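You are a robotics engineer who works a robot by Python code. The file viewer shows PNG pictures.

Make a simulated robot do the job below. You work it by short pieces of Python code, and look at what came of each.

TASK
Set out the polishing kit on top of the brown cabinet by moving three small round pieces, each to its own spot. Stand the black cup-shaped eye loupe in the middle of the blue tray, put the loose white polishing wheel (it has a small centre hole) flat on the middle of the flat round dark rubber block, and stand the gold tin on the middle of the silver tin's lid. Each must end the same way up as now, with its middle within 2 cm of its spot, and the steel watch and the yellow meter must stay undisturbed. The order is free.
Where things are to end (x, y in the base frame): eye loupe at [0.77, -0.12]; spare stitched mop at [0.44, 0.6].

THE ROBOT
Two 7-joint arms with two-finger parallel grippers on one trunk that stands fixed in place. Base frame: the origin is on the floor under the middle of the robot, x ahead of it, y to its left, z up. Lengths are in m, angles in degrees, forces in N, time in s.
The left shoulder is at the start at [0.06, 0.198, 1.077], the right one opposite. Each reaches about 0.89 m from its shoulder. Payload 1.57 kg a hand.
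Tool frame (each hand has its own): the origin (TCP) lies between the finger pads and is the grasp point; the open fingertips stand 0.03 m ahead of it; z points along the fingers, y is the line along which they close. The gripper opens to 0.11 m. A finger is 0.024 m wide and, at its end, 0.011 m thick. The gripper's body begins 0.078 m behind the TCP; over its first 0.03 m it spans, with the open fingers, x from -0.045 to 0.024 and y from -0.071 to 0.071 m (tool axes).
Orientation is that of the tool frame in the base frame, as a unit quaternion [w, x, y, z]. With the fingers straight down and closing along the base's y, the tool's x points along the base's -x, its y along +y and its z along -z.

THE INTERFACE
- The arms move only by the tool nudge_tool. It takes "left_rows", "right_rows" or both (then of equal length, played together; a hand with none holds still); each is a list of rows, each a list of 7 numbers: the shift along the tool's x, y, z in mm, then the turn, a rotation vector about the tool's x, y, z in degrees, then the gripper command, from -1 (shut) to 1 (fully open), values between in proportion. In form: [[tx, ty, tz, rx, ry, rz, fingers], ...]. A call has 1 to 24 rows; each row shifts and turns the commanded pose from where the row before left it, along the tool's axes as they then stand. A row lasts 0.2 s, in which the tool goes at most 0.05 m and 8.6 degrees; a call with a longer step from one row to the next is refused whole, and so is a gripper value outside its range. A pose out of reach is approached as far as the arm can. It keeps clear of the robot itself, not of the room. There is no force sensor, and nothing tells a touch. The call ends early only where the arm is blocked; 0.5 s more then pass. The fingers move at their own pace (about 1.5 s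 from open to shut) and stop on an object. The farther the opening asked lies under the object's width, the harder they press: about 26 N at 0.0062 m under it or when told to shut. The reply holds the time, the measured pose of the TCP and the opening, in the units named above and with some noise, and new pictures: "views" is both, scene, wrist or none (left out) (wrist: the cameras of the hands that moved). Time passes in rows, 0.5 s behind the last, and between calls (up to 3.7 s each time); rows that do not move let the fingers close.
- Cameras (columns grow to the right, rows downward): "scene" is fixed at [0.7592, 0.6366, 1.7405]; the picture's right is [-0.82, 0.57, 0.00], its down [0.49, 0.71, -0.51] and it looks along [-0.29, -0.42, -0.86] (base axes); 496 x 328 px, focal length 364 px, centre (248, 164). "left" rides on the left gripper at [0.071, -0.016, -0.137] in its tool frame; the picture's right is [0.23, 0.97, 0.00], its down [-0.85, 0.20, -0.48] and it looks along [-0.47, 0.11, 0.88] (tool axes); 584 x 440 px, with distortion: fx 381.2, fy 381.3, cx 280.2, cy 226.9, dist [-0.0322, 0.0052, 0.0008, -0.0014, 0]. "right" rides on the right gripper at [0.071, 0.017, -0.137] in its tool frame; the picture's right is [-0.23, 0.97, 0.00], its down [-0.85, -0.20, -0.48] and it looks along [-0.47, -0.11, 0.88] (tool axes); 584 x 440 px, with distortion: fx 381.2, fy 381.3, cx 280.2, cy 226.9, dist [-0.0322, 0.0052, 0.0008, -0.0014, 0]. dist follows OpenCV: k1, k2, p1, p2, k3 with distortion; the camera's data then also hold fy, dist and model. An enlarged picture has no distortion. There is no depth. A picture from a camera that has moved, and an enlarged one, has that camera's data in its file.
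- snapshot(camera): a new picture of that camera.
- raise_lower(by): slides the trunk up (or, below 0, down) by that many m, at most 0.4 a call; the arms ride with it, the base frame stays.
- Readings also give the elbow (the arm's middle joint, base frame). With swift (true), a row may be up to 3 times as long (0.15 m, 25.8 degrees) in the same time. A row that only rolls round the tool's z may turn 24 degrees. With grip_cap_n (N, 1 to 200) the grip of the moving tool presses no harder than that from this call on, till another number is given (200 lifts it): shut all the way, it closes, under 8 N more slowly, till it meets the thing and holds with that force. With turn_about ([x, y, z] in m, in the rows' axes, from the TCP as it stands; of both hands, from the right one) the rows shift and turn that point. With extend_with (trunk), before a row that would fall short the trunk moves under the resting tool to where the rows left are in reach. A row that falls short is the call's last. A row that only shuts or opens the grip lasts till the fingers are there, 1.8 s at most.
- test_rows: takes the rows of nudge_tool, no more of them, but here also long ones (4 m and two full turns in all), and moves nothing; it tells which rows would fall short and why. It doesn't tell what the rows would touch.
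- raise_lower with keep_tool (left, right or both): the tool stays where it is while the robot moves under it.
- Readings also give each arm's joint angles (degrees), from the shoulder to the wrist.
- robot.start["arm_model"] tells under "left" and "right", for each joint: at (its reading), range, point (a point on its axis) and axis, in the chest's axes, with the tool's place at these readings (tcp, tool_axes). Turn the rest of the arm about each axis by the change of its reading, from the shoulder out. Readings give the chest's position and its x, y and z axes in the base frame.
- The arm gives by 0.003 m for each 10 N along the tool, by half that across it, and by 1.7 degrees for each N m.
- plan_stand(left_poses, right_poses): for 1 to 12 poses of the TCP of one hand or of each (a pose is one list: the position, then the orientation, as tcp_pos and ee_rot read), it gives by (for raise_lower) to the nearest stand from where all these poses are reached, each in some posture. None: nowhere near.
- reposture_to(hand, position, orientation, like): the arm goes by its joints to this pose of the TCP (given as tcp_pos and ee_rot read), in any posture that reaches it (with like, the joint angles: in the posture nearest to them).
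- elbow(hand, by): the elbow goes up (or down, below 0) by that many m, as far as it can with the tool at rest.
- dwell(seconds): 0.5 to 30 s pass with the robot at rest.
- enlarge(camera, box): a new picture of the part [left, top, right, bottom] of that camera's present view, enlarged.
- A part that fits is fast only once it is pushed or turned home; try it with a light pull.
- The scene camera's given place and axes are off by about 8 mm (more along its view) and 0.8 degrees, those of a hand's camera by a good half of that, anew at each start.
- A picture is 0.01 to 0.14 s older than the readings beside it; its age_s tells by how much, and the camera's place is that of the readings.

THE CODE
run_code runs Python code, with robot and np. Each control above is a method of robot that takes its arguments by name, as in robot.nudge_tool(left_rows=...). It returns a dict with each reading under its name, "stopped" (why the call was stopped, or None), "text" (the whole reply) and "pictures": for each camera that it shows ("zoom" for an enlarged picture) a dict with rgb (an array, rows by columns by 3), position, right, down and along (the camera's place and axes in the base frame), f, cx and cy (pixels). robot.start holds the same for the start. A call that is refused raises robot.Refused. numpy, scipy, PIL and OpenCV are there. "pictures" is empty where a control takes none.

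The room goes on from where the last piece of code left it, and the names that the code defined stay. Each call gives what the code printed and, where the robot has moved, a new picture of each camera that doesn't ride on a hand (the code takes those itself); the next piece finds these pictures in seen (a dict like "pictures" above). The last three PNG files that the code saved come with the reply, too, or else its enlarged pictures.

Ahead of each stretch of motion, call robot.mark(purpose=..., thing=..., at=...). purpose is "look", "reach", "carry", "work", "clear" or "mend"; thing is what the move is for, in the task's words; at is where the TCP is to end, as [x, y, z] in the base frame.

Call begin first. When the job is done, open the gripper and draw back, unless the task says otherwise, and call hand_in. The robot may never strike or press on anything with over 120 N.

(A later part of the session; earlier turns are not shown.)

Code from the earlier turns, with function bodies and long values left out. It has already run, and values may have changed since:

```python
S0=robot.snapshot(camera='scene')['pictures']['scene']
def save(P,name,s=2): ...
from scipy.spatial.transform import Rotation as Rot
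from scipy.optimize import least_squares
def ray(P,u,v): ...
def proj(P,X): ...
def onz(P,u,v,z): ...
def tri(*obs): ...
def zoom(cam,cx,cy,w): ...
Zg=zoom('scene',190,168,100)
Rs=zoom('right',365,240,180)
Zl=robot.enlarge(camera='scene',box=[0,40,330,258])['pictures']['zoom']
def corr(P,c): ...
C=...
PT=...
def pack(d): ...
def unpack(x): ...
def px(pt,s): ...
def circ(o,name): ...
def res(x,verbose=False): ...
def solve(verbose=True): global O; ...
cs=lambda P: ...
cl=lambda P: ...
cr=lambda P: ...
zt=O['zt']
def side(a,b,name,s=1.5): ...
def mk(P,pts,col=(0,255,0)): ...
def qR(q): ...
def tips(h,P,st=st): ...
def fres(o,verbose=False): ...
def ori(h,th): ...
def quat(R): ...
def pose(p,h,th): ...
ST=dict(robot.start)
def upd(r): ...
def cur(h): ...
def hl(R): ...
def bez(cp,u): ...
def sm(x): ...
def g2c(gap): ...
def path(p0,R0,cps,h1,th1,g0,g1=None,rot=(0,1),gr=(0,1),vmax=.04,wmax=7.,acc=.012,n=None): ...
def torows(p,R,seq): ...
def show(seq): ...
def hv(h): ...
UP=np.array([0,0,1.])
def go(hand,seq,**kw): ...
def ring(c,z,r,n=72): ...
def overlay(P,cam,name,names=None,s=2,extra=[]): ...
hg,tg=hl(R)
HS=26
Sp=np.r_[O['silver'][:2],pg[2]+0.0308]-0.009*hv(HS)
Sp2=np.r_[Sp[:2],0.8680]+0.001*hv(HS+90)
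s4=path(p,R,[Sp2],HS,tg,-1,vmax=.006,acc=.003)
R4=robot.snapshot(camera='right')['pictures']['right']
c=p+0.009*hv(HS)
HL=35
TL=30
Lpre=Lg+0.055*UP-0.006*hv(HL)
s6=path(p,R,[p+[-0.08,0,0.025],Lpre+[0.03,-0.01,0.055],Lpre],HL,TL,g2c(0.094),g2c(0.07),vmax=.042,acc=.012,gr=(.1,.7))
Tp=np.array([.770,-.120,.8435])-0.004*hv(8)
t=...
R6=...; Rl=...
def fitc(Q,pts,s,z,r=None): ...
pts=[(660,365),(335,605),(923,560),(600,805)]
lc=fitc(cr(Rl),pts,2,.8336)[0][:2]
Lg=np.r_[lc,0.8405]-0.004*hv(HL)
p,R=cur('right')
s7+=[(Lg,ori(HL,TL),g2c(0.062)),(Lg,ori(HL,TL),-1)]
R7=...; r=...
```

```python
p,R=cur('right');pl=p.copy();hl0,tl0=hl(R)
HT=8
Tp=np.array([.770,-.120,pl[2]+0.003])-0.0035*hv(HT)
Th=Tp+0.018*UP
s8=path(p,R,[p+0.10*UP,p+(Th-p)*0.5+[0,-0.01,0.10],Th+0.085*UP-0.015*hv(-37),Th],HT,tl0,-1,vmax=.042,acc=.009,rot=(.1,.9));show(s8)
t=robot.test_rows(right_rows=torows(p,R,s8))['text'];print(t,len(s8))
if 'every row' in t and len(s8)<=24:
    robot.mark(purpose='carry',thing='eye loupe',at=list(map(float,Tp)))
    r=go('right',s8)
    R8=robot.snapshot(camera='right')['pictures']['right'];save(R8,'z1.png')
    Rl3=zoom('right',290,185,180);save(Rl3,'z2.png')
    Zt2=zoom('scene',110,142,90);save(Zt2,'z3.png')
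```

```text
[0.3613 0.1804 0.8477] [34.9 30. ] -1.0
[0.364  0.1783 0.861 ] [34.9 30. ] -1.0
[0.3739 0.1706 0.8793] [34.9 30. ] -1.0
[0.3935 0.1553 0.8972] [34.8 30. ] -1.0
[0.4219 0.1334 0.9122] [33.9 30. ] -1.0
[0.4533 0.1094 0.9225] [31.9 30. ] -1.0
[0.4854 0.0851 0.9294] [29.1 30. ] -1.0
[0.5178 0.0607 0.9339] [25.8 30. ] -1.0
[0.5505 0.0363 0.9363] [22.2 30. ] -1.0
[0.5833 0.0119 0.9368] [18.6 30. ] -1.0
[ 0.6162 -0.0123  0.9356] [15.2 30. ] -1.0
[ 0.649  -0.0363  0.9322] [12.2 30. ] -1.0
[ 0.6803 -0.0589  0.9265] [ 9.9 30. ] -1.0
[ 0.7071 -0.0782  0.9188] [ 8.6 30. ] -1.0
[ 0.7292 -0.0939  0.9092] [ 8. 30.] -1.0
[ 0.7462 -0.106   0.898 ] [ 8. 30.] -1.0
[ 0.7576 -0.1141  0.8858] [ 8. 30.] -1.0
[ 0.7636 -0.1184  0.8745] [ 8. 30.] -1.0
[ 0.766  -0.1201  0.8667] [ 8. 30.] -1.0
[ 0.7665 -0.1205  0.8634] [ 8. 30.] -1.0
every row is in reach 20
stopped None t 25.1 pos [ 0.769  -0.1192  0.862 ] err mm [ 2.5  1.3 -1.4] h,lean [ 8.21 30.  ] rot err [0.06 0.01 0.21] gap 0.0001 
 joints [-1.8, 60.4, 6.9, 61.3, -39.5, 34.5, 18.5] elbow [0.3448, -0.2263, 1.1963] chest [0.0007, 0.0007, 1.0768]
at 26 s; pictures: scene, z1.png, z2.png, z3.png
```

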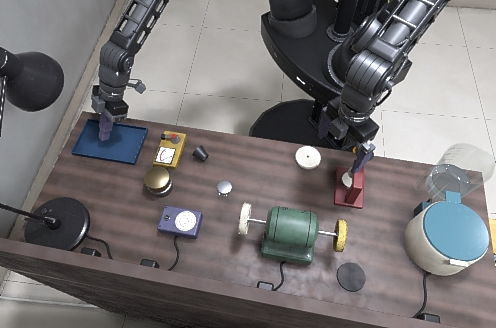

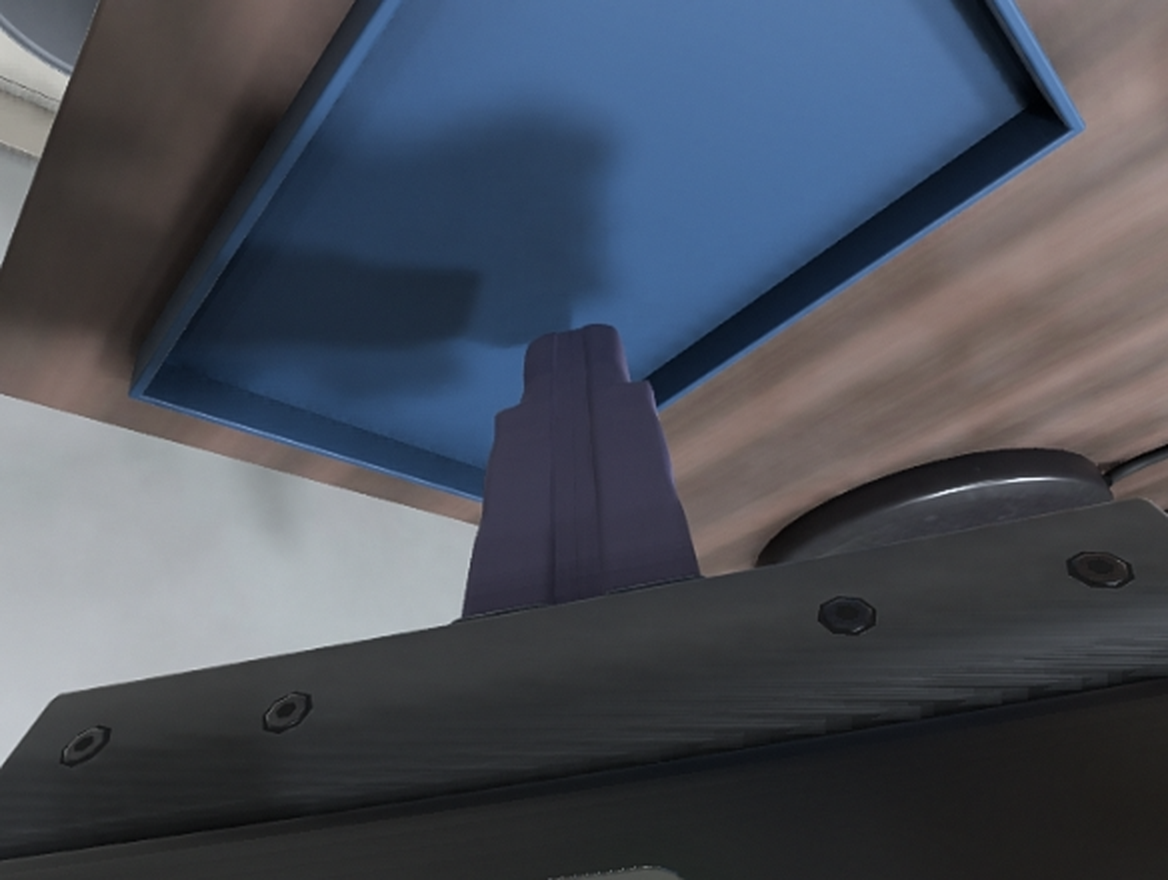

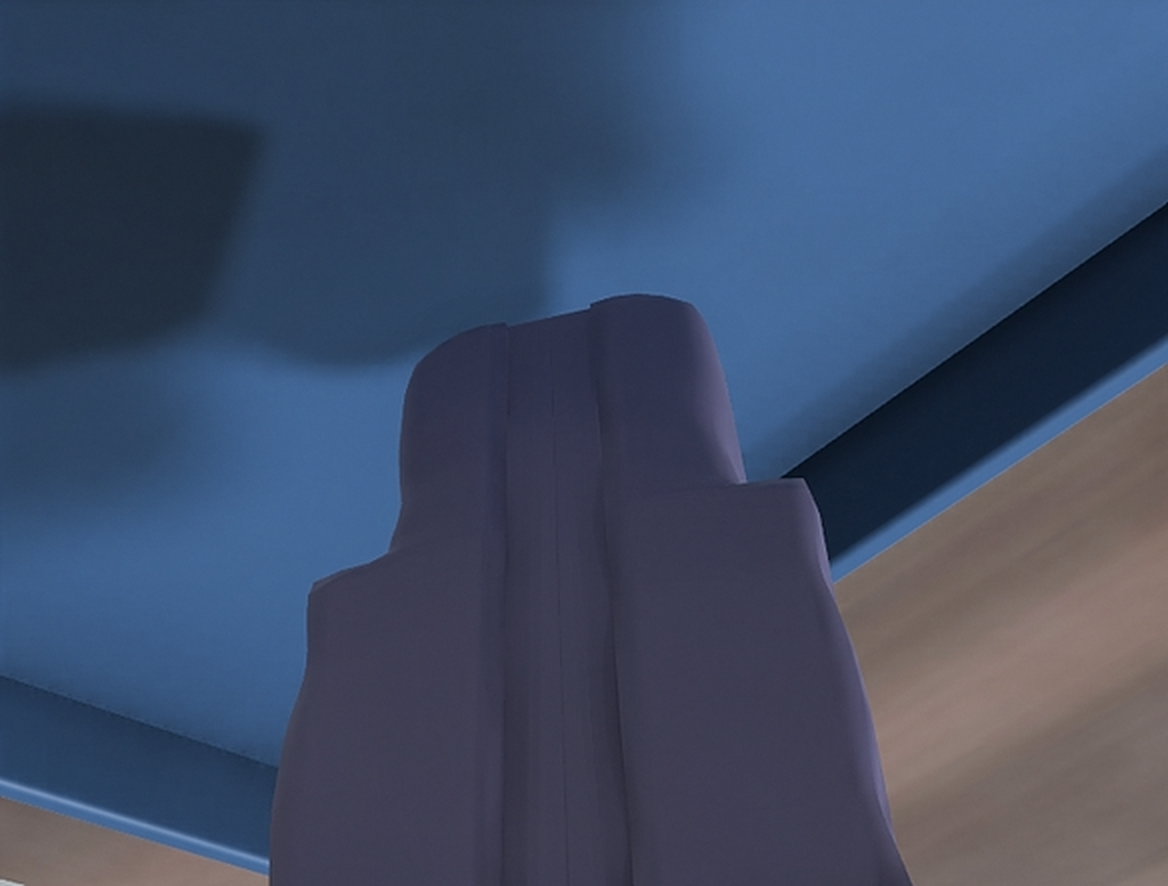

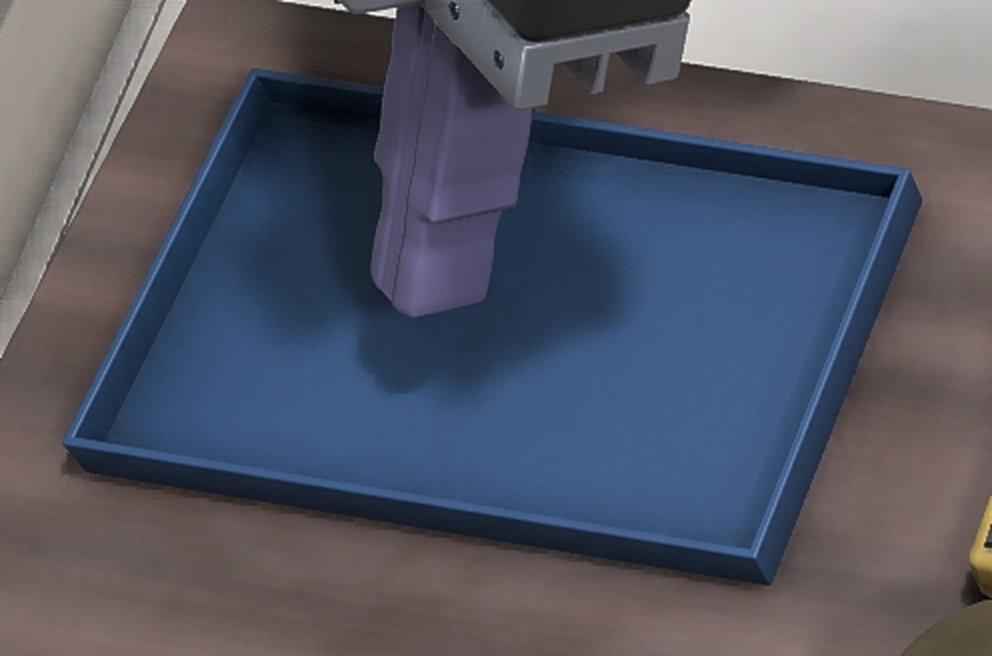

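```python
Zd=zoom('scene',200,153,60);save(Zd,'z1.png')
Zg2=zoom('scene',190,168,100);save(Zg2,'z2.png')
save(np.abs(Zg2['rgb'].astype(int)-Zg['rgb'].astype(int)).clip(0,255).astype(np.uint8),'z3.png')
print(onz(cs(S0),200,153,0.818))
```

```text
[0.567  0.0785 0.818 ]
at 28 s; pictures: z1.png, z2.png, z3.png
```

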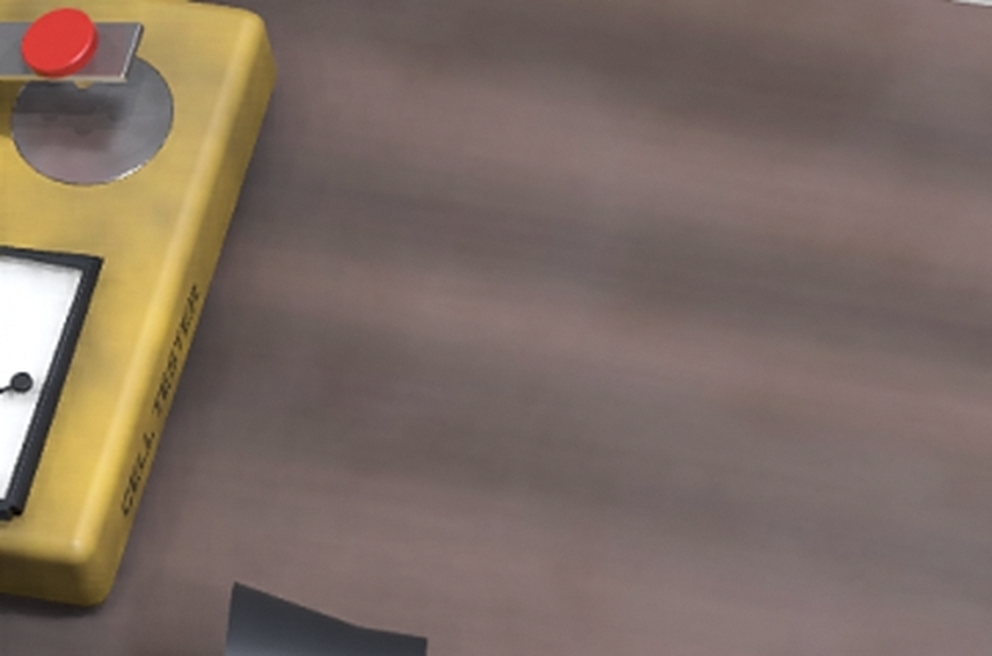

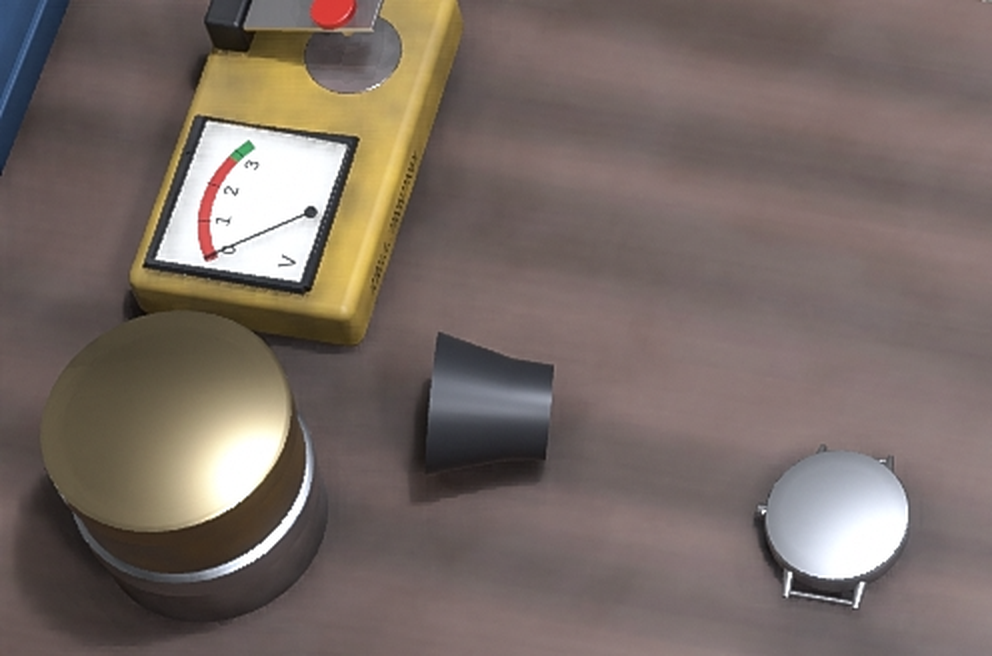

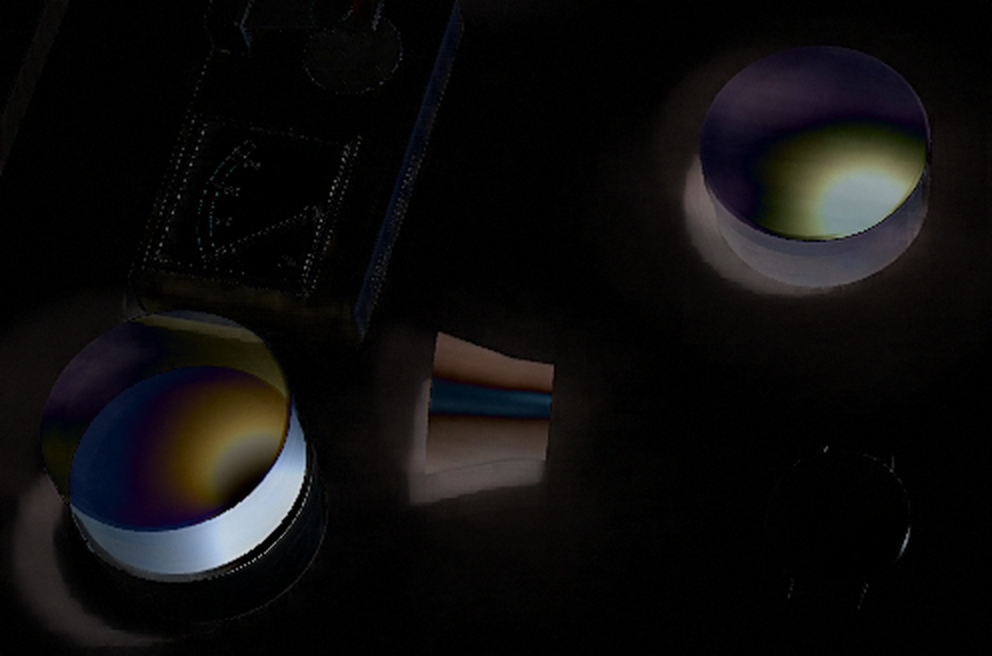

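```python
Sa=robot.snapshot(camera='scene');print(Sa['text']);Sa=Sa['pictures']['scene'];save(Sa,'z1.png',2)
Zg3=zoom('scene',190,168,100);save(Zg3,'z2.png')
```

```text
taken
at 28 s; pictures: z1.png, z2.png
```

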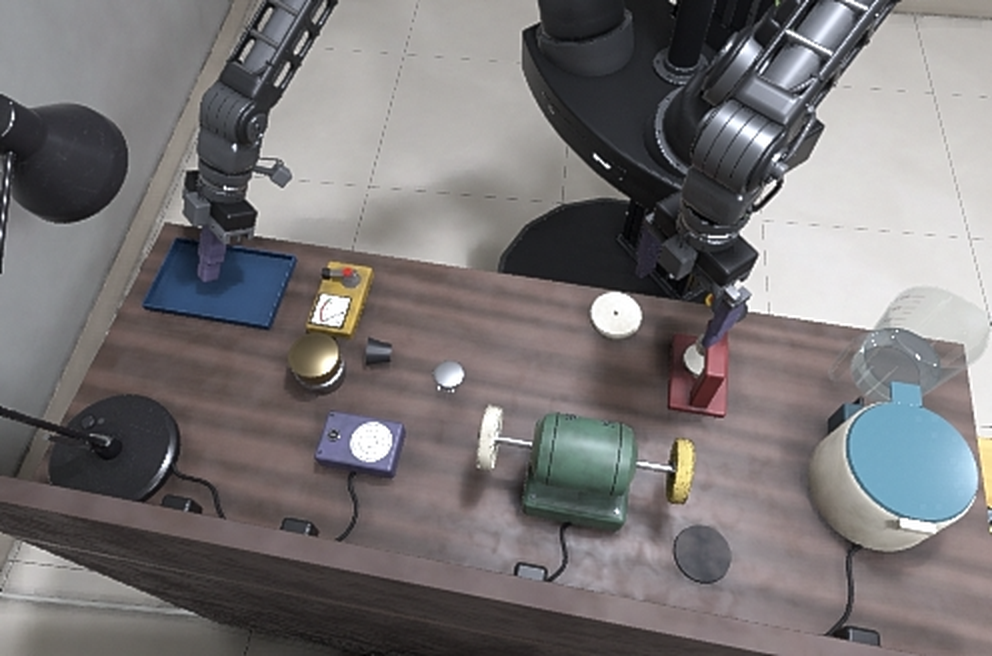

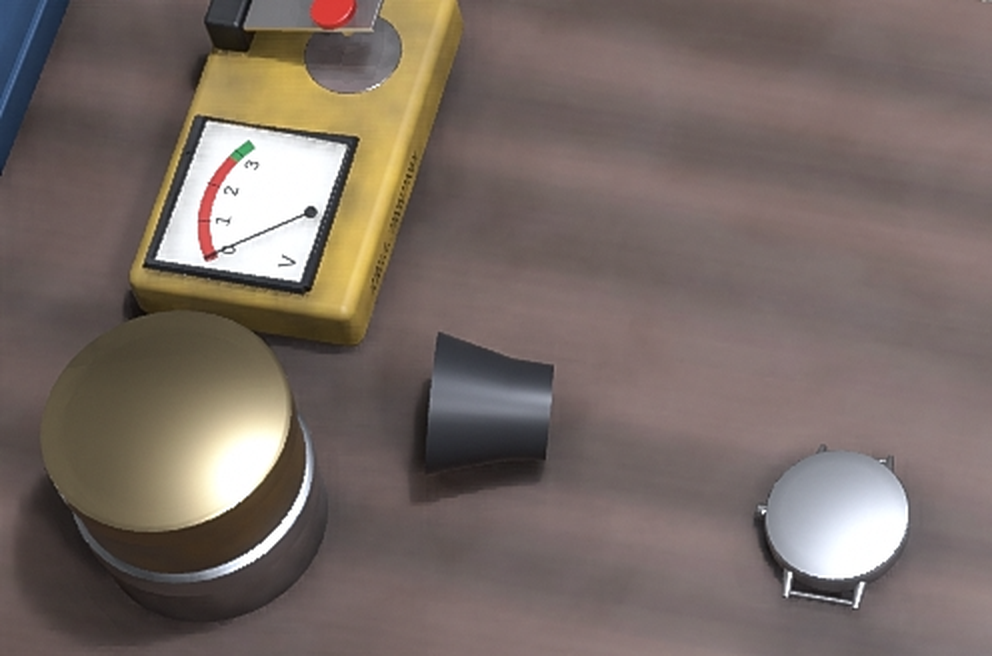

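```python
Zd=zoom('scene',189.5,175.5,60);save(Zd,'z1.png')
LH,LR,Lr=0.0326,0.0209,0.0146
def lring(c,u,r,n=360):
    a=np.cross(u,[0.3,0.2,1]);a/=np.linalg.norm(a);b=np.cross(u,a);t=np.linspace(0,2*np.pi,n,endpoint=False)
    return c+r*(np.outer(np.cos(t),a)+np.outer(np.sin(t),b))
tl=np.arctan((LR-Lr)/LH)
Q=cs(Zg3)
top=onz(Q,433/2,403/2,zt+LR*np.cos(tl)) ; zt=O['zt']; top=onz(Q,433/2,403/2,zt+LR*np.cos(tl)); bot=onz(Q,549.5/2,413/2,zt+Lr*np.cos(tl))
d=top-bot;print('rim centre',top,'bottom centre',bot,'len',np.linalg.norm(d),'heading',np.degrees(np.arctan2(d[1],d[0])),'tilt',np.degrees(tl))
print('meter corners',[onz(cs(Zg3),u/2,v/2,zt) for u,v in [(362,345),(465,30)]],'post',tri((cs(Zl),612/2.5,360/2.5),(cr(Rs),207/2,457/2)),'red',tri((cs(Zg),333/2,12/2),(cr(Rs),319/2,345/2)))
he=np.degrees(np.arctan2(d[1],d[0]))
for a in (0,3,6,9,12):
    Rg_=ori(he,-a);pp=top-0.014*Rg_.apply([0,0,1])-0.003*hv(he)
    print('pick a',a,robot.plan_stand(left_poses=[list(map(float,pp))+quat(Rg_)])['text'])
for h in(-15,-5,5):
  for b in (55,62,68):
    Rg_=ori(h,b);pp=np.array([.77,-.12,.8366])-0.014*Rg_.apply([0,0,1])
    print('place',h,b,robot.plan_stand(left_poses=[list(map(float,pp))+quat(Rg_)])['text'])
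```

```text
rim centre [0.6451 0.1194 0.8214] bottom centre [0.6179 0.1381 0.8152] len 0.03355369481720539 heading -34.53517553858681 tilt 10.937667437956922
meter corners [array([0.6504, 0.0788, 0.8008]), array([ 0.569 , -0.0025,  0.8008])] post (array([ 0.6319, -0.0259,  0.8368]), [0.000477150393124775, 0.0004771503931248521]) red (array([ 0.6077, -0.0009,  0.8454]), [9.5496042762492e-05, 9.549604276254808e-05])
pick a 0 by: 0.0
pick a 3 by: 0.0
pick a 6 by: 0.0
pick a 9 by: None
pick a 12 by: None
place -15 55 by: -0.3
place -15 62 by: 0.0
place -15 68 by: 0.0
place -5 55 by: None
place -5 62 by: None
place -5 68 by: 0.0
place 5 55 by: None
place 5 62 by: None
place 5 68 by: 0.0
at 28 s; pictures: scene, z1.png
```

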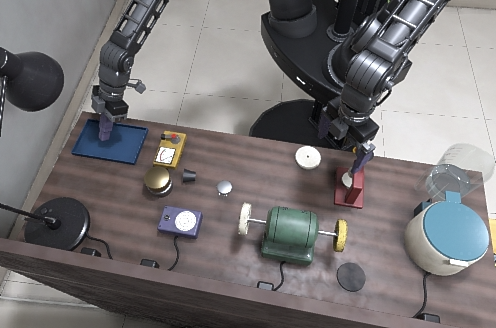

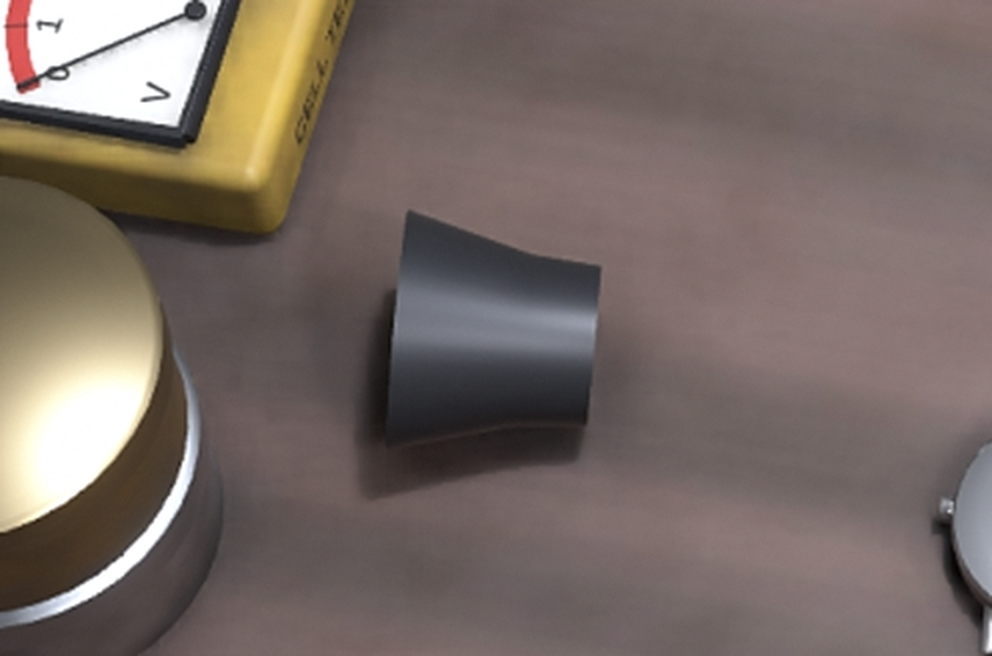

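```python
AM=robot.start['arm_model']
def fk(h,q,chest=np.array([0.0007,0.0009,1.076])):
    m=AM[h];Rr=Rot.identity();t=np.zeros(3);pts=[]
    for i in range(7):
        pt=np.array(m['point'][i]);ax=np.array(m['axis'][i]);ax=ax/np.linalg.norm(ax)
        pts.append(Rr.apply(pt)+t+chest)
        Ri=Rot.from_rotvec(ax*np.radians(q[i]-m['at'][i]))
        t=Rr.apply(pt-Ri.apply(pt))+t;Rr=Rr*Ri
    return Rr.apply(m['tcp'])+t+chest, Rr*Rot.from_matrix(np.array(m['tool_axes']).T),np.array(pts)
print(fk('right',ST['right_joint angles'])[0],ST['right_tcp_pos'],hl(fk('right',ST['right_joint angles'])[1]))
def ik(h,p,R,q0,w=1e-4):
    lo,hi=np.array(AM[h]['range']).T
    def f(q):
        pp,RR,_=fk(h,q);return np.r_[(pp-p)*10,(RR*R.inv()).as_rotvec()*2,w*(q-q0)]
    s=least_squares(f,np.clip(q0,lo+1,hi-1),bounds=(lo,hi));pp,RR,pts=fk(h,s.x)
    return s.x,np.linalg.norm(pp-p),pts
q0=np.array(ST['left_joint angles'],float)
Rg_=ori(he,-5);pp=top-0.014*Rg_.apply([0,0,1])-0.003*hv(he)
qg,e,pts=ik('left',pp,Rg_,q0);print('pick',np.round(qg),round(e,4),pts[3])
for h in(-15,-10,-5,0,5):
  for b in (62,66,70):
    Rg_=ori(h,b);pp=np.array([.77,-.12,.8366])-0.014*Rg_.apply([0,0,1])
    q,e,pts=ik('left',pp,Rg_,qg);print(h,b,np.round(q),round(e,4),'elbow',pts[3],'wrist',pts[5],'cam',pp+Rg_.apply([.071,-.016,-.137]))
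Zc=zoom('scene',125,95,82);save(Zc,'z1.png')
```

```text
[ 0.7676 -0.1206  0.8648] [0.769, -0.1192, 0.862] (np.float64(8.149314086303521), np.float64(30.201607442547832))
pick [ -6.  65.   5.  53. -28.  72. -15.] 0.0 [0.3528 0.2003 1.1776]
-15 62 [-41.  79. -30.  70.  27. -17.  -7.] 0.0 elbow [0.3038 0.0303 1.1674] wrist [ 0.5508 -0.0612  0.9573] cam [ 0.6049 -0.0923  0.8448]
-15 66 [-34.  77. -19.  71.  28. -26. -19.] 0.0 elbow [0.3201 0.056  1.1659] wrist [ 0.5432 -0.0592  0.9411] cam [ 0.6047 -0.0923  0.8332]
-15 70 [-29.  77. -11.  72.  24. -34. -23.] 0.0 elbow [0.3329 0.0762 1.1572] wrist [ 0.5367 -0.0575  0.9245] cam [ 0.6053 -0.0924  0.8215]
-10 62 [  -3.   83.   36.   68. -145.   44.  101.] 0.0 elbow [0.3674 0.1677 1.0982] wrist [ 0.5466 -0.0806  0.9574] cam [ 0.6031 -0.1068  0.8448]
-10 66 [-38.  79. -22.  69.  42. -26. -26.] 0.0 elbow [0.3112 0.0379 1.1604] wrist [ 0.5388 -0.0792  0.9411] cam [ 0.6029 -0.1068  0.8332]
-10 70 [-32.  79. -13.  70.  36. -35. -29.] 0.0 elbow [0.3259 0.0592 1.1529] wrist [ 0.5322 -0.078   0.9245] cam [ 0.6036 -0.1069  0.8215]
-5 62 [ -11.   81.   26.   65. -137.   45.  108.] 0.0 elbow [0.3604 0.1339 1.1156] wrist [ 0.544  -0.1002  0.9574] cam [ 0.6026 -0.1214  0.8448]
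-5 66 [  -9.   83.   29.   66. -146.   49.  112.] 0.0 elbow [0.3628 0.1395 1.1037] wrist [ 0.5362 -0.0995  0.9412] cam [ 0.6024 -0.1214  0.8332]
-5 70 [  -8.   85.   29.   67. -153.   52.  117.] 0.0 elbow [0.3636 0.14   1.0948] wrist [ 0.5295 -0.099   0.9246] cam [ 0.6031 -0.1215  0.8215]
0 62 [ -20.   81.   15.   61. -125.   45.  113.] 0.0 elbow [0.3477 0.0955 1.1274] wrist [ 0.5431 -0.12    0.9574] cam [ 0.6033 -0.136   0.8448]
0 66 [ -18.   83.   18.   62. -134.   49.  117.] 0.0 elbow [0.3515 0.1016 1.1164] wrist [ 0.5353 -0.12    0.9412] cam [ 0.6032 -0.136   0.8332]
0 70 [ -17.   84.   18.   63. -141.   52.  122.] 0.0 elbow [0.3528 0.1022 1.1071] wrist [ 0.5285 -0.12    0.9246] cam [ 0.6038 -0.136   0.8215]
5 62 [ -32.   83.   -4.   56. -105.   41.  115.] 0.0 elbow [0.3244 0.0469 1.132 ] wrist [ 0.544  -0.1398  0.9574] cam [ 0.6054 -0.1505  0.8448]
5 66 [ -28.   84.    4.   57. -118.   47.  120.] 0.0 elbow [0.3328 0.0587 1.1215] wrist [ 0.5362 -0.1405  0.9412] cam [ 0.6052 -0.1505  0.8332]
5 70 [ -26.   86.    6.   57. -126.   51.  125.] 0.0 elbow [0.3353 0.061  1.1118] wrist [ 0.5295 -0.1411  0.9246] cam [ 0.6058 -0.1504  0.8215]
at 28 s; pictures: z1.png
```

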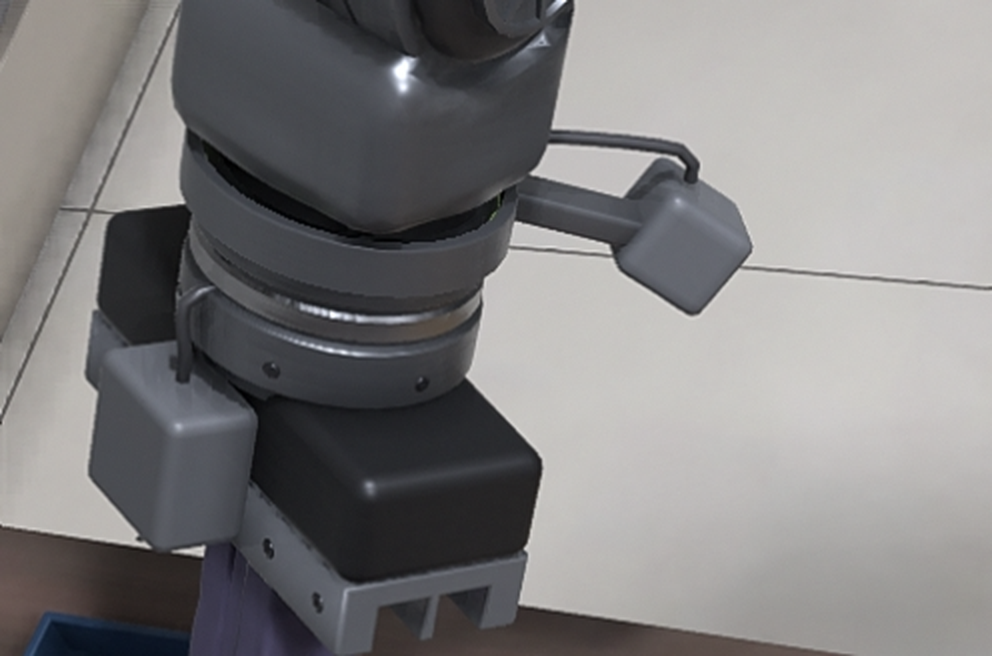

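```python
p,R=cur('right')
B=np.array([0.50,-0.35,0.99])
s9=path(p,R,[p+[-0.03,0,0.08],B+[0.08,0.07,0.0],B],-12,15,1.0,vmax=.045,acc=.014,rot=(.25,1))
s9=[(a,b,(-1 if i<2 else 1.0)) for i,(a,b,g) in enumerate(s9)];show(s9)
t=robot.test_rows(right_rows=torows(p,R,s9))['text'];print(t)
if 'every row' in t:
    robot.mark(purpose='mend',thing='eye loupe',at=list(map(float,B)))
    r=go('right',s9)
    for h in(-10,-5,0):
      for b in (64,68,72):
        Rg_=ori(h,b);pp=np.array([.77,-.12,.8366])-0.014*Rg_.apply([0,0,1])
        print('place',h,b,robot.plan_stand(left_poses=[list(map(float,pp))+quat(Rg_)])['text'])
```

```text
[ 0.7659 -0.1196  0.8692] [ 8.2 30. ] -1
[ 0.755  -0.1246  0.8869] [ 8.2 30. ] -1
[ 0.7331 -0.1396  0.9096] [ 8.2 30. ] 1.0
[ 0.7032 -0.1639  0.931 ] [ 8.1 29.9] 1.0
[ 0.6723 -0.191   0.9476] [ 6.4 28.6] 1.0
[ 0.641  -0.2196  0.9608] [ 2.9 26. ] 1.0
[ 0.6095 -0.2489  0.9715] [-1.5 22.8] 1.0
[ 0.578  -0.2784  0.9798] [-6.  19.5] 1.0
[ 0.5508 -0.3038  0.9852] [-9.2 17.1] 1.0
[ 0.5293 -0.3237  0.9882] [-11.   15.7] 1.0
[ 0.5136 -0.3379  0.9896] [-11.8  15.2] 1.0
[ 0.5038 -0.3467  0.99  ] [-12.  15.] 1.0
[ 0.5  -0.35  0.99] [-12.  15.] 1.0
every row is in reach
stopped None t 31.8 pos [ 0.4998 -0.3512  0.991 ] err mm [-0.2 -1.2  1. ] h,lean [-12.05  15.03] rot err [-0.04 -0.02 -0.05] gap 0.1098 
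 joints [14.6, 6.0, 3.0, 110.0, -26.6, 47.0, 13.2] elbow [0.1261, -0.314, 1.3556] chest [0.0018, -0.0002, 1.0763]
place -10 64 by: -0.1
place -10 68 by: -0.1
place -10 72 by: -0.1
place -5 64 by: -0.1
place -5 68 by: -0.1
place -5 72 by: -0.1
place 0 64 by: -0.1
place 0 68 by: -0.1
place 0 72 by: -0.1
at 32 s; pictures: scene
```

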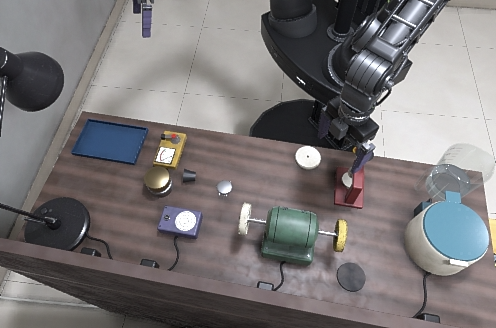

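```python
p,R=cur('left')
W=np.r_[O['wheel'][:2],0.833];Bk=np.r_[O['block'][:2],0.8405]
Rp=ori(he,-4);Pp=top-0.014*Rp.apply([0,0,1])-0.003*hv(he)
def placepose(h,b):
    Rg_=ori(h,b);return np.array([.77,-.12,.8366])-0.014*Rg_.apply([0,0,1]),Rg_
key=[(W+.06*UP,ori(30,0),1),(W,ori(30,0),1),(W+.19*UP,ori(45,0),1),(Bk+[-.02,.02,.18],ori(115,0),1),(Bk,ori(115,0),1),(Bk+[-.02,.0,.18],ori(110,0),1),(np.array([.52,.33,1.03]),ori(35,0),1),(Pp+.07*UP,Rp,1),(Pp,Rp,1),(Pp+.07*UP,Rp,1)]
for h,b in[(-3,68),(-8,68),(-3,64),(-12,66)]:
    pp,Rg_=placepose(h,b)
    k2=key+[((Pp+pp)/2+.1*UP,ori((he+h)/2,b/2),1),(pp+.06*UP,Rg_,1),(pp,Rg_,1)]
    print(h,b,robot.test_rows(left_rows=torows(p,R,k2))['text'])
    print(robot.plan_stand(left_poses=[list(map(float,x))+quat(y) for x,y,_ in k2[-6:]])['text'])
```

```text
-3 68 every row is in reach
by: 0.0
-8 68 every row is in reach
by: 0.0
-3 64 every row is in reach
by: 0.0
-12 66 every row is in reach
by: 0.0
at 32 s; pictures: scene
```

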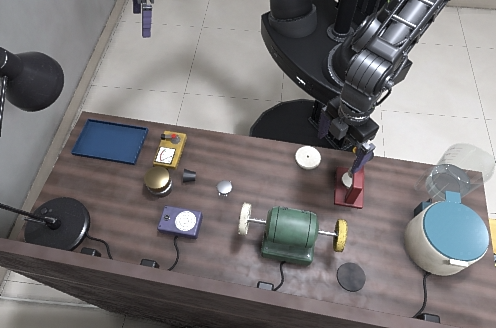

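```python
HW=30
W=np.r_[O['wheel'][:2],0.833];Wpre=W+0.04*UP
p,R=cur('left')
s10=path(p,R,[p+[0,-0.06,-0.015],Wpre+0.08*UP,Wpre],HW,0,1.0,vmax=.035,acc=.012,rot=(.25,.9));show(s10)
robot.mark(purpose='reach',thing='white polishing wheel',at=list(map(float,W)))
r=go('left',s10)
L1=robot.snapshot(camera='left')['pictures']['left'];overlay(L1,'l','z1.png',['wheel_top'])
uv=proj(cl(L1),[*O['wheel'][:2],0.81])[0];print(uv)
Lw2=zoom('left',uv[0],max(uv[1],92),240);save(Lw2,'z2.png')
```

```text
[0.3203 0.3633 1.0082] [-0.  -0.1] 1.0
[0.3198 0.3474 1.0028] [-0.  -0.1] 1.0
[0.3179 0.3232 0.9901] [ 0.1 -0.1] 1.0
[0.315  0.3013 0.971 ] [ 5.6 -0.1] 1.0
[0.3129 0.2899 0.9555] [12.2 -0.1] 1.0
[0.3112 0.2818 0.9398] [18.8 -0. ] 1.0
[0.3098 0.276  0.9232] [24.7 -0. ] 1.0
[0.3088 0.2718 0.9038] [29.1 -0. ] 1.0
[0.3083 0.2701 0.8872] [30.  0.] 1.0
[0.3081 0.2697 0.8769] [30.  0.] 1.0
[0.3081 0.2697 0.873 ] [30.  0.] 1.0
stopped None t 35.2 pos [0.3091 0.2691 0.8749] err mm [ 1.  -0.6  1.9] h,lean [30.13  0.03] rot err [0.11 0.03 0.13] gap 0.1098 
 joints [26.9, -2.6, 14.8, 145.5, -32.6, 37.2, 44.4] elbow [0.083, 0.3071, 1.3651] chest [0.0019, -0.0003, 1.0763]
[273.6285 176.6335]
at 35 s; pictures: scene, z1.png, z2.png
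```

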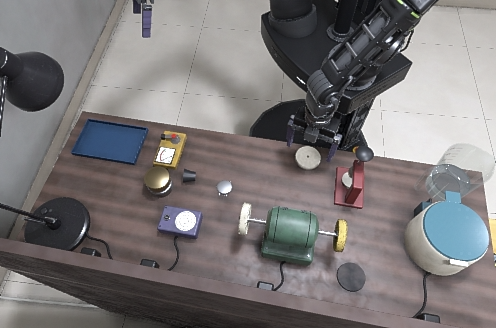

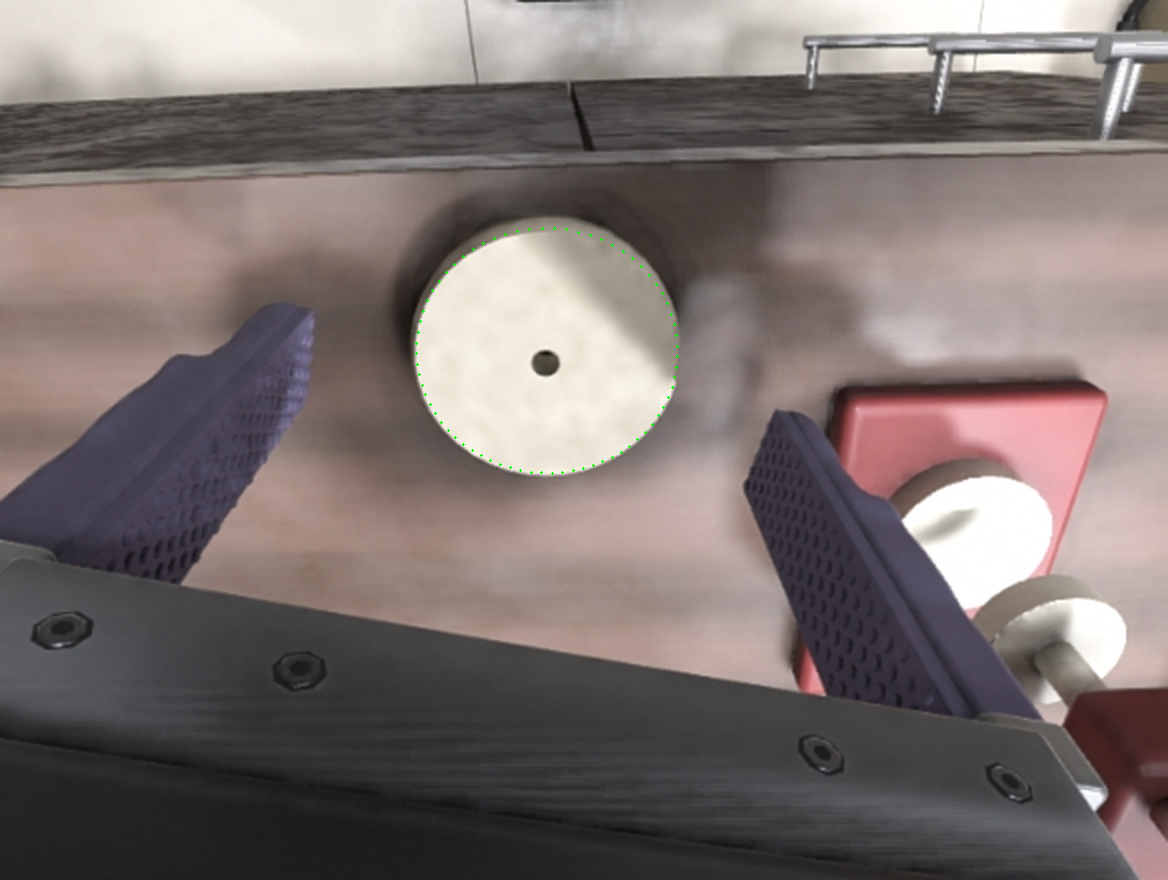

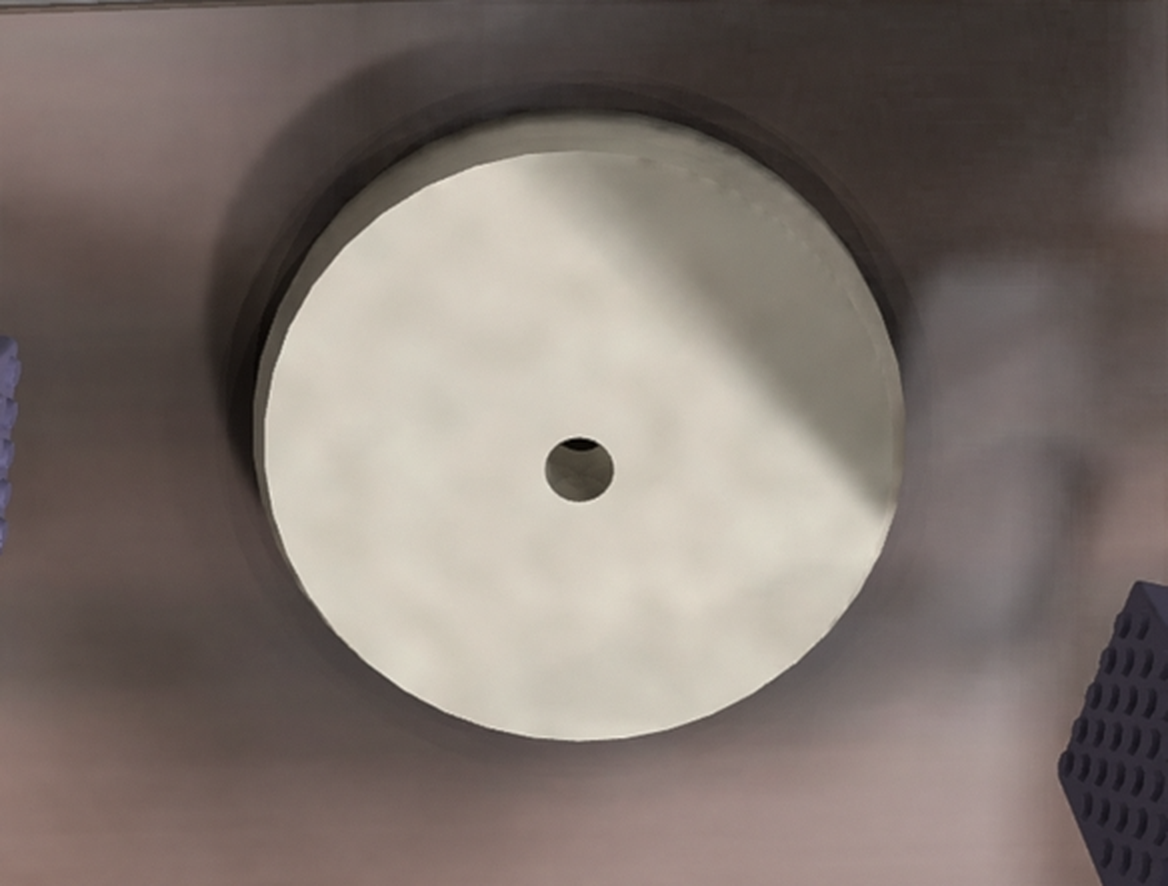

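```python
C['wheel_top'].append(('l',Lw2,2,[(565,151),(264,440),(580,741)]))
PT['hole']+=[('l',Lw2,2,(579,469)),('r',R6,2,(944,146)),('r',R7,2,(1042,259))]
C['loupe_top'].append(('r',Rl,2,pts_l:=[(660,365),(335,605),(923,560),(600,805)]))
C['loupe_bot'].append(('r',Rl,2,[(590,130)]))
solve(True)
```

```text
loupe_top s [ 0.3  0.5 -0.4  0.1]
loupe_top l [ 0.2  0.1 -0.  -0.2]
loupe_top r [-0.  -0.7  0.3 -0.2]
loupe_bot s [0.3]
loupe_bot l [-0.  -0.1]
loupe_bot r [-0.1]
wheel_top s [0.3 0.5 0.  0.1]
wheel_top l [-0.2 -0.3 -0.2 -0.3]
wheel_top l [-0.1  0.3 -0. ]
block_top s [-0.1 -0.2 -0.2 -0.2]
block_top l [ 0.1  0.  -0.  -0.1]
block_bot s [0.3 0.3]
block_bot l [0.2]
gold_top s [ 0.  -0.2  0.1  0.1]
gold_top r [0.1 0.1 0.1 0.2]
gold_top r [-0.1 -0.1 -0.4 -0. ]
gold_bot s [-0.1]
gold_bot r [0.3 0.1]
gold_bot r [-0.3  0. ]
silver_top s [-0.2  0.1  0.3  0.3]
silver_top r [-0.3 -0.3 -0. ]
silver_top r [ 0.5 -0.2 -0.5  0.4]
silver_bot s [-0.4  0.1]
silver_bot r [-0.2  0.2]
silver_bot r [0.1 0.1]
watch_top s [ 0.1 -0.2  0.4  0.2]
watch_top r [ 0.2 -0.2  0.  -0.2]
watch_top r [-0.2  0.4 -0.6  0. ]
pivot s [-0.1  0.   0. ]
pivot s [ 0.  0. -0.]
pivot r [ 0. -0.  0.]
mc1 s [-0.1  0.1 -0. ]
mc1 r [ 0.1 -0.1  0. ]
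mc2 s [-0.1  0.1 -0.1]
mc2 r [ 0.1 -0.1  0.1]
tray_t s [-0.1  0.1 -0. ]
tray_t r [-0.1 -0.3  0. ]
tray_b s [ 0.2  0.3 -0.3]
tray_b r [-0. -0. -0.]
hole s [-0.   0.1 -0. ]
hole l [ 0.1 -0.   0. ]
hole l [-0.2  0.4  0. ]
hole r [-0.4 -0.3 -0.5]
hole r [ 0.8 -0.   0.4]
tile l [-2.  -0.5 -0.4]
tile r [2.  0.5 0.3]
edge s 0.3
edge s -0.8
edge s -0.2
edge s 0.4
edge l 0.2
edge l 0.4
edge l 0.3
edge r -0.1
edge r -0.6
tray centre [ 0.77   -0.12    0.8167]
zt 0.8011 +- 0.0006
loupe [0.3637 0.1818 0.8348 0.0209 0.0139] +- [0.0006 0.0005 0.0007 0.0002 0.0004]
wheel [0.3087 0.2704 0.8161 0.0361] +- [0.0005 0.0004 0.0008 0.0002]
block [0.4364 0.6027 0.8086 0.0352] +- [0.0009 0.0009 0.001  0.0002]
gold [0.509  0.1128 0.8316 0.0342 0.0323] +- [0.0006 0.0005 0.0006 0.0002 0.0003]
silver [0.7136 0.1054 0.8314 0.0346 0.0324] +- [0.0009 0.0007 0.0006 0.0002 0.0004]
watch [0.5657 0.2115 0.8109 0.0205] +- [0.0007 0.0006 0.0005 0.0002]
pivot [0.6437 0.0441 0.8243] +- [0.0008 0.0008 0.001 ]
mc1 [0.6195 0.0299 0.825 ] +- [0.0009 0.0008 0.0011]
mc2 [0.6934 0.0334 0.8254] +- [0.001  0.0008 0.0011]
tray_t [ 0.6543 -0.0956  0.8167] +- [0.0009 0.0009 0.0012]
tray_b [ 0.6542 -0.0958  0.8013] +- [0.0009 0.0009 0.0008]
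hole [0.3087 0.2704 0.8162] +- [0.0005 0.0004 0.0008]
tile [ 0.6535 -0.3852  0.    ] +- [0.0031 0.0033 0.001 ]
edge [0.7849 0.3604] +- [0.0021 0.0009]
s [-0.7444 -0.5423  0.0304 -0.0044 -0.0041 -0.0034] +- [0.1802 0.1802 0.0869 0.0034 0.0034 0.0019]
l [-0.305   0.0377  0.1206  0.0036 -0.0053 -0.0039] +- [0.14   0.1146 0.1016 0.0005 0.0008 0.0009]
r [-0.3848 -0.1544 -0.1108 -0.0027  0.0007  0.0019] +- [0.1035 0.1331 0.0899 0.0005 0.0007 0.0008]
fing [0.0115 0.0005 0.0287] +- [0.0002 0.0004 0.0011]
cost 22.9770931266508
at 35 s; pictures: none, as the robot has not moved
```

```python
W=np.r_[O['wheel'][:2],0.8320]
p,R=cur('left')
s11=path(p,R,[W+0.015*UP,W],HW,0,g2c(0.095),vmax=.014,acc=.006);show(s11)
t=robot.test_rows(left_rows=torows(p,R,s11))['text'];print(t)
if 'every row' in t:
    robot.mark(purpose='reach',thing='white polishing wheel',at=list(map(float,W)))
    r=go('left',s11)
    p,R=cur('left')
    if r['stopped'] is None and p[2]<0.8345:
        r=go('left',[(p,R,-1)],grip_cap_n=5)
    L2=robot.snapshot(camera='left')['pictures']['left'];overlay(L2,'l','z1.png',['wheel_top'])
    Lw3=zoom('left',272,225,260);save(Lw3,'z2.png')
    save(zoom('scene',308,150,82),'z3.png')
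```

```text
[0.3091 0.2692 0.8724] [30.1  0. ] 0.73
[0.309  0.2695 0.8653] [30.1  0. ] 0.73
[0.3088 0.2699 0.8543] [30.1  0. ] 0.73
[0.3087 0.2702 0.8447] [30.  0.] 0.73
[0.3087 0.2704 0.8377] [30.  0.] 0.73
[0.3087 0.2704 0.8335] [30.  0.] 0.73
[0.3087 0.2704 0.832 ] [30.  0.] 0.73
every row is in reach
stopped None t 36.9 pos [0.3082 0.2717 0.8325] err mm [-0.5  1.3  0.5] h,lean [29.8  -0.14] rot err [-0.14  0.08 -0.2 ] gap 0.095 
 joints [27.9, 6.0, 12.5, 146.1, -44.2, 30.0, 53.4] elbow [0.1213, 0.325, 1.3558] chest [0.002, -0.0003, 1.0763]
stopped None t 39.0 pos [0.3082 0.2713 0.8325] err mm [ 0.  -0.4  0. ] h,lean [29.8   0.11] rot err [ 0.17 -0.19  0.  ] gap 0.0731 
 joints [27.7, 6.0, 12.5, 146.2, -44.7, 29.9, 53.9] elbow [0.1213, 0.325, 1.3558] chest [0.002, -0.0004, 1.0763]
at 39 s; pictures: scene, z1.png, z2.png, z3.png
```

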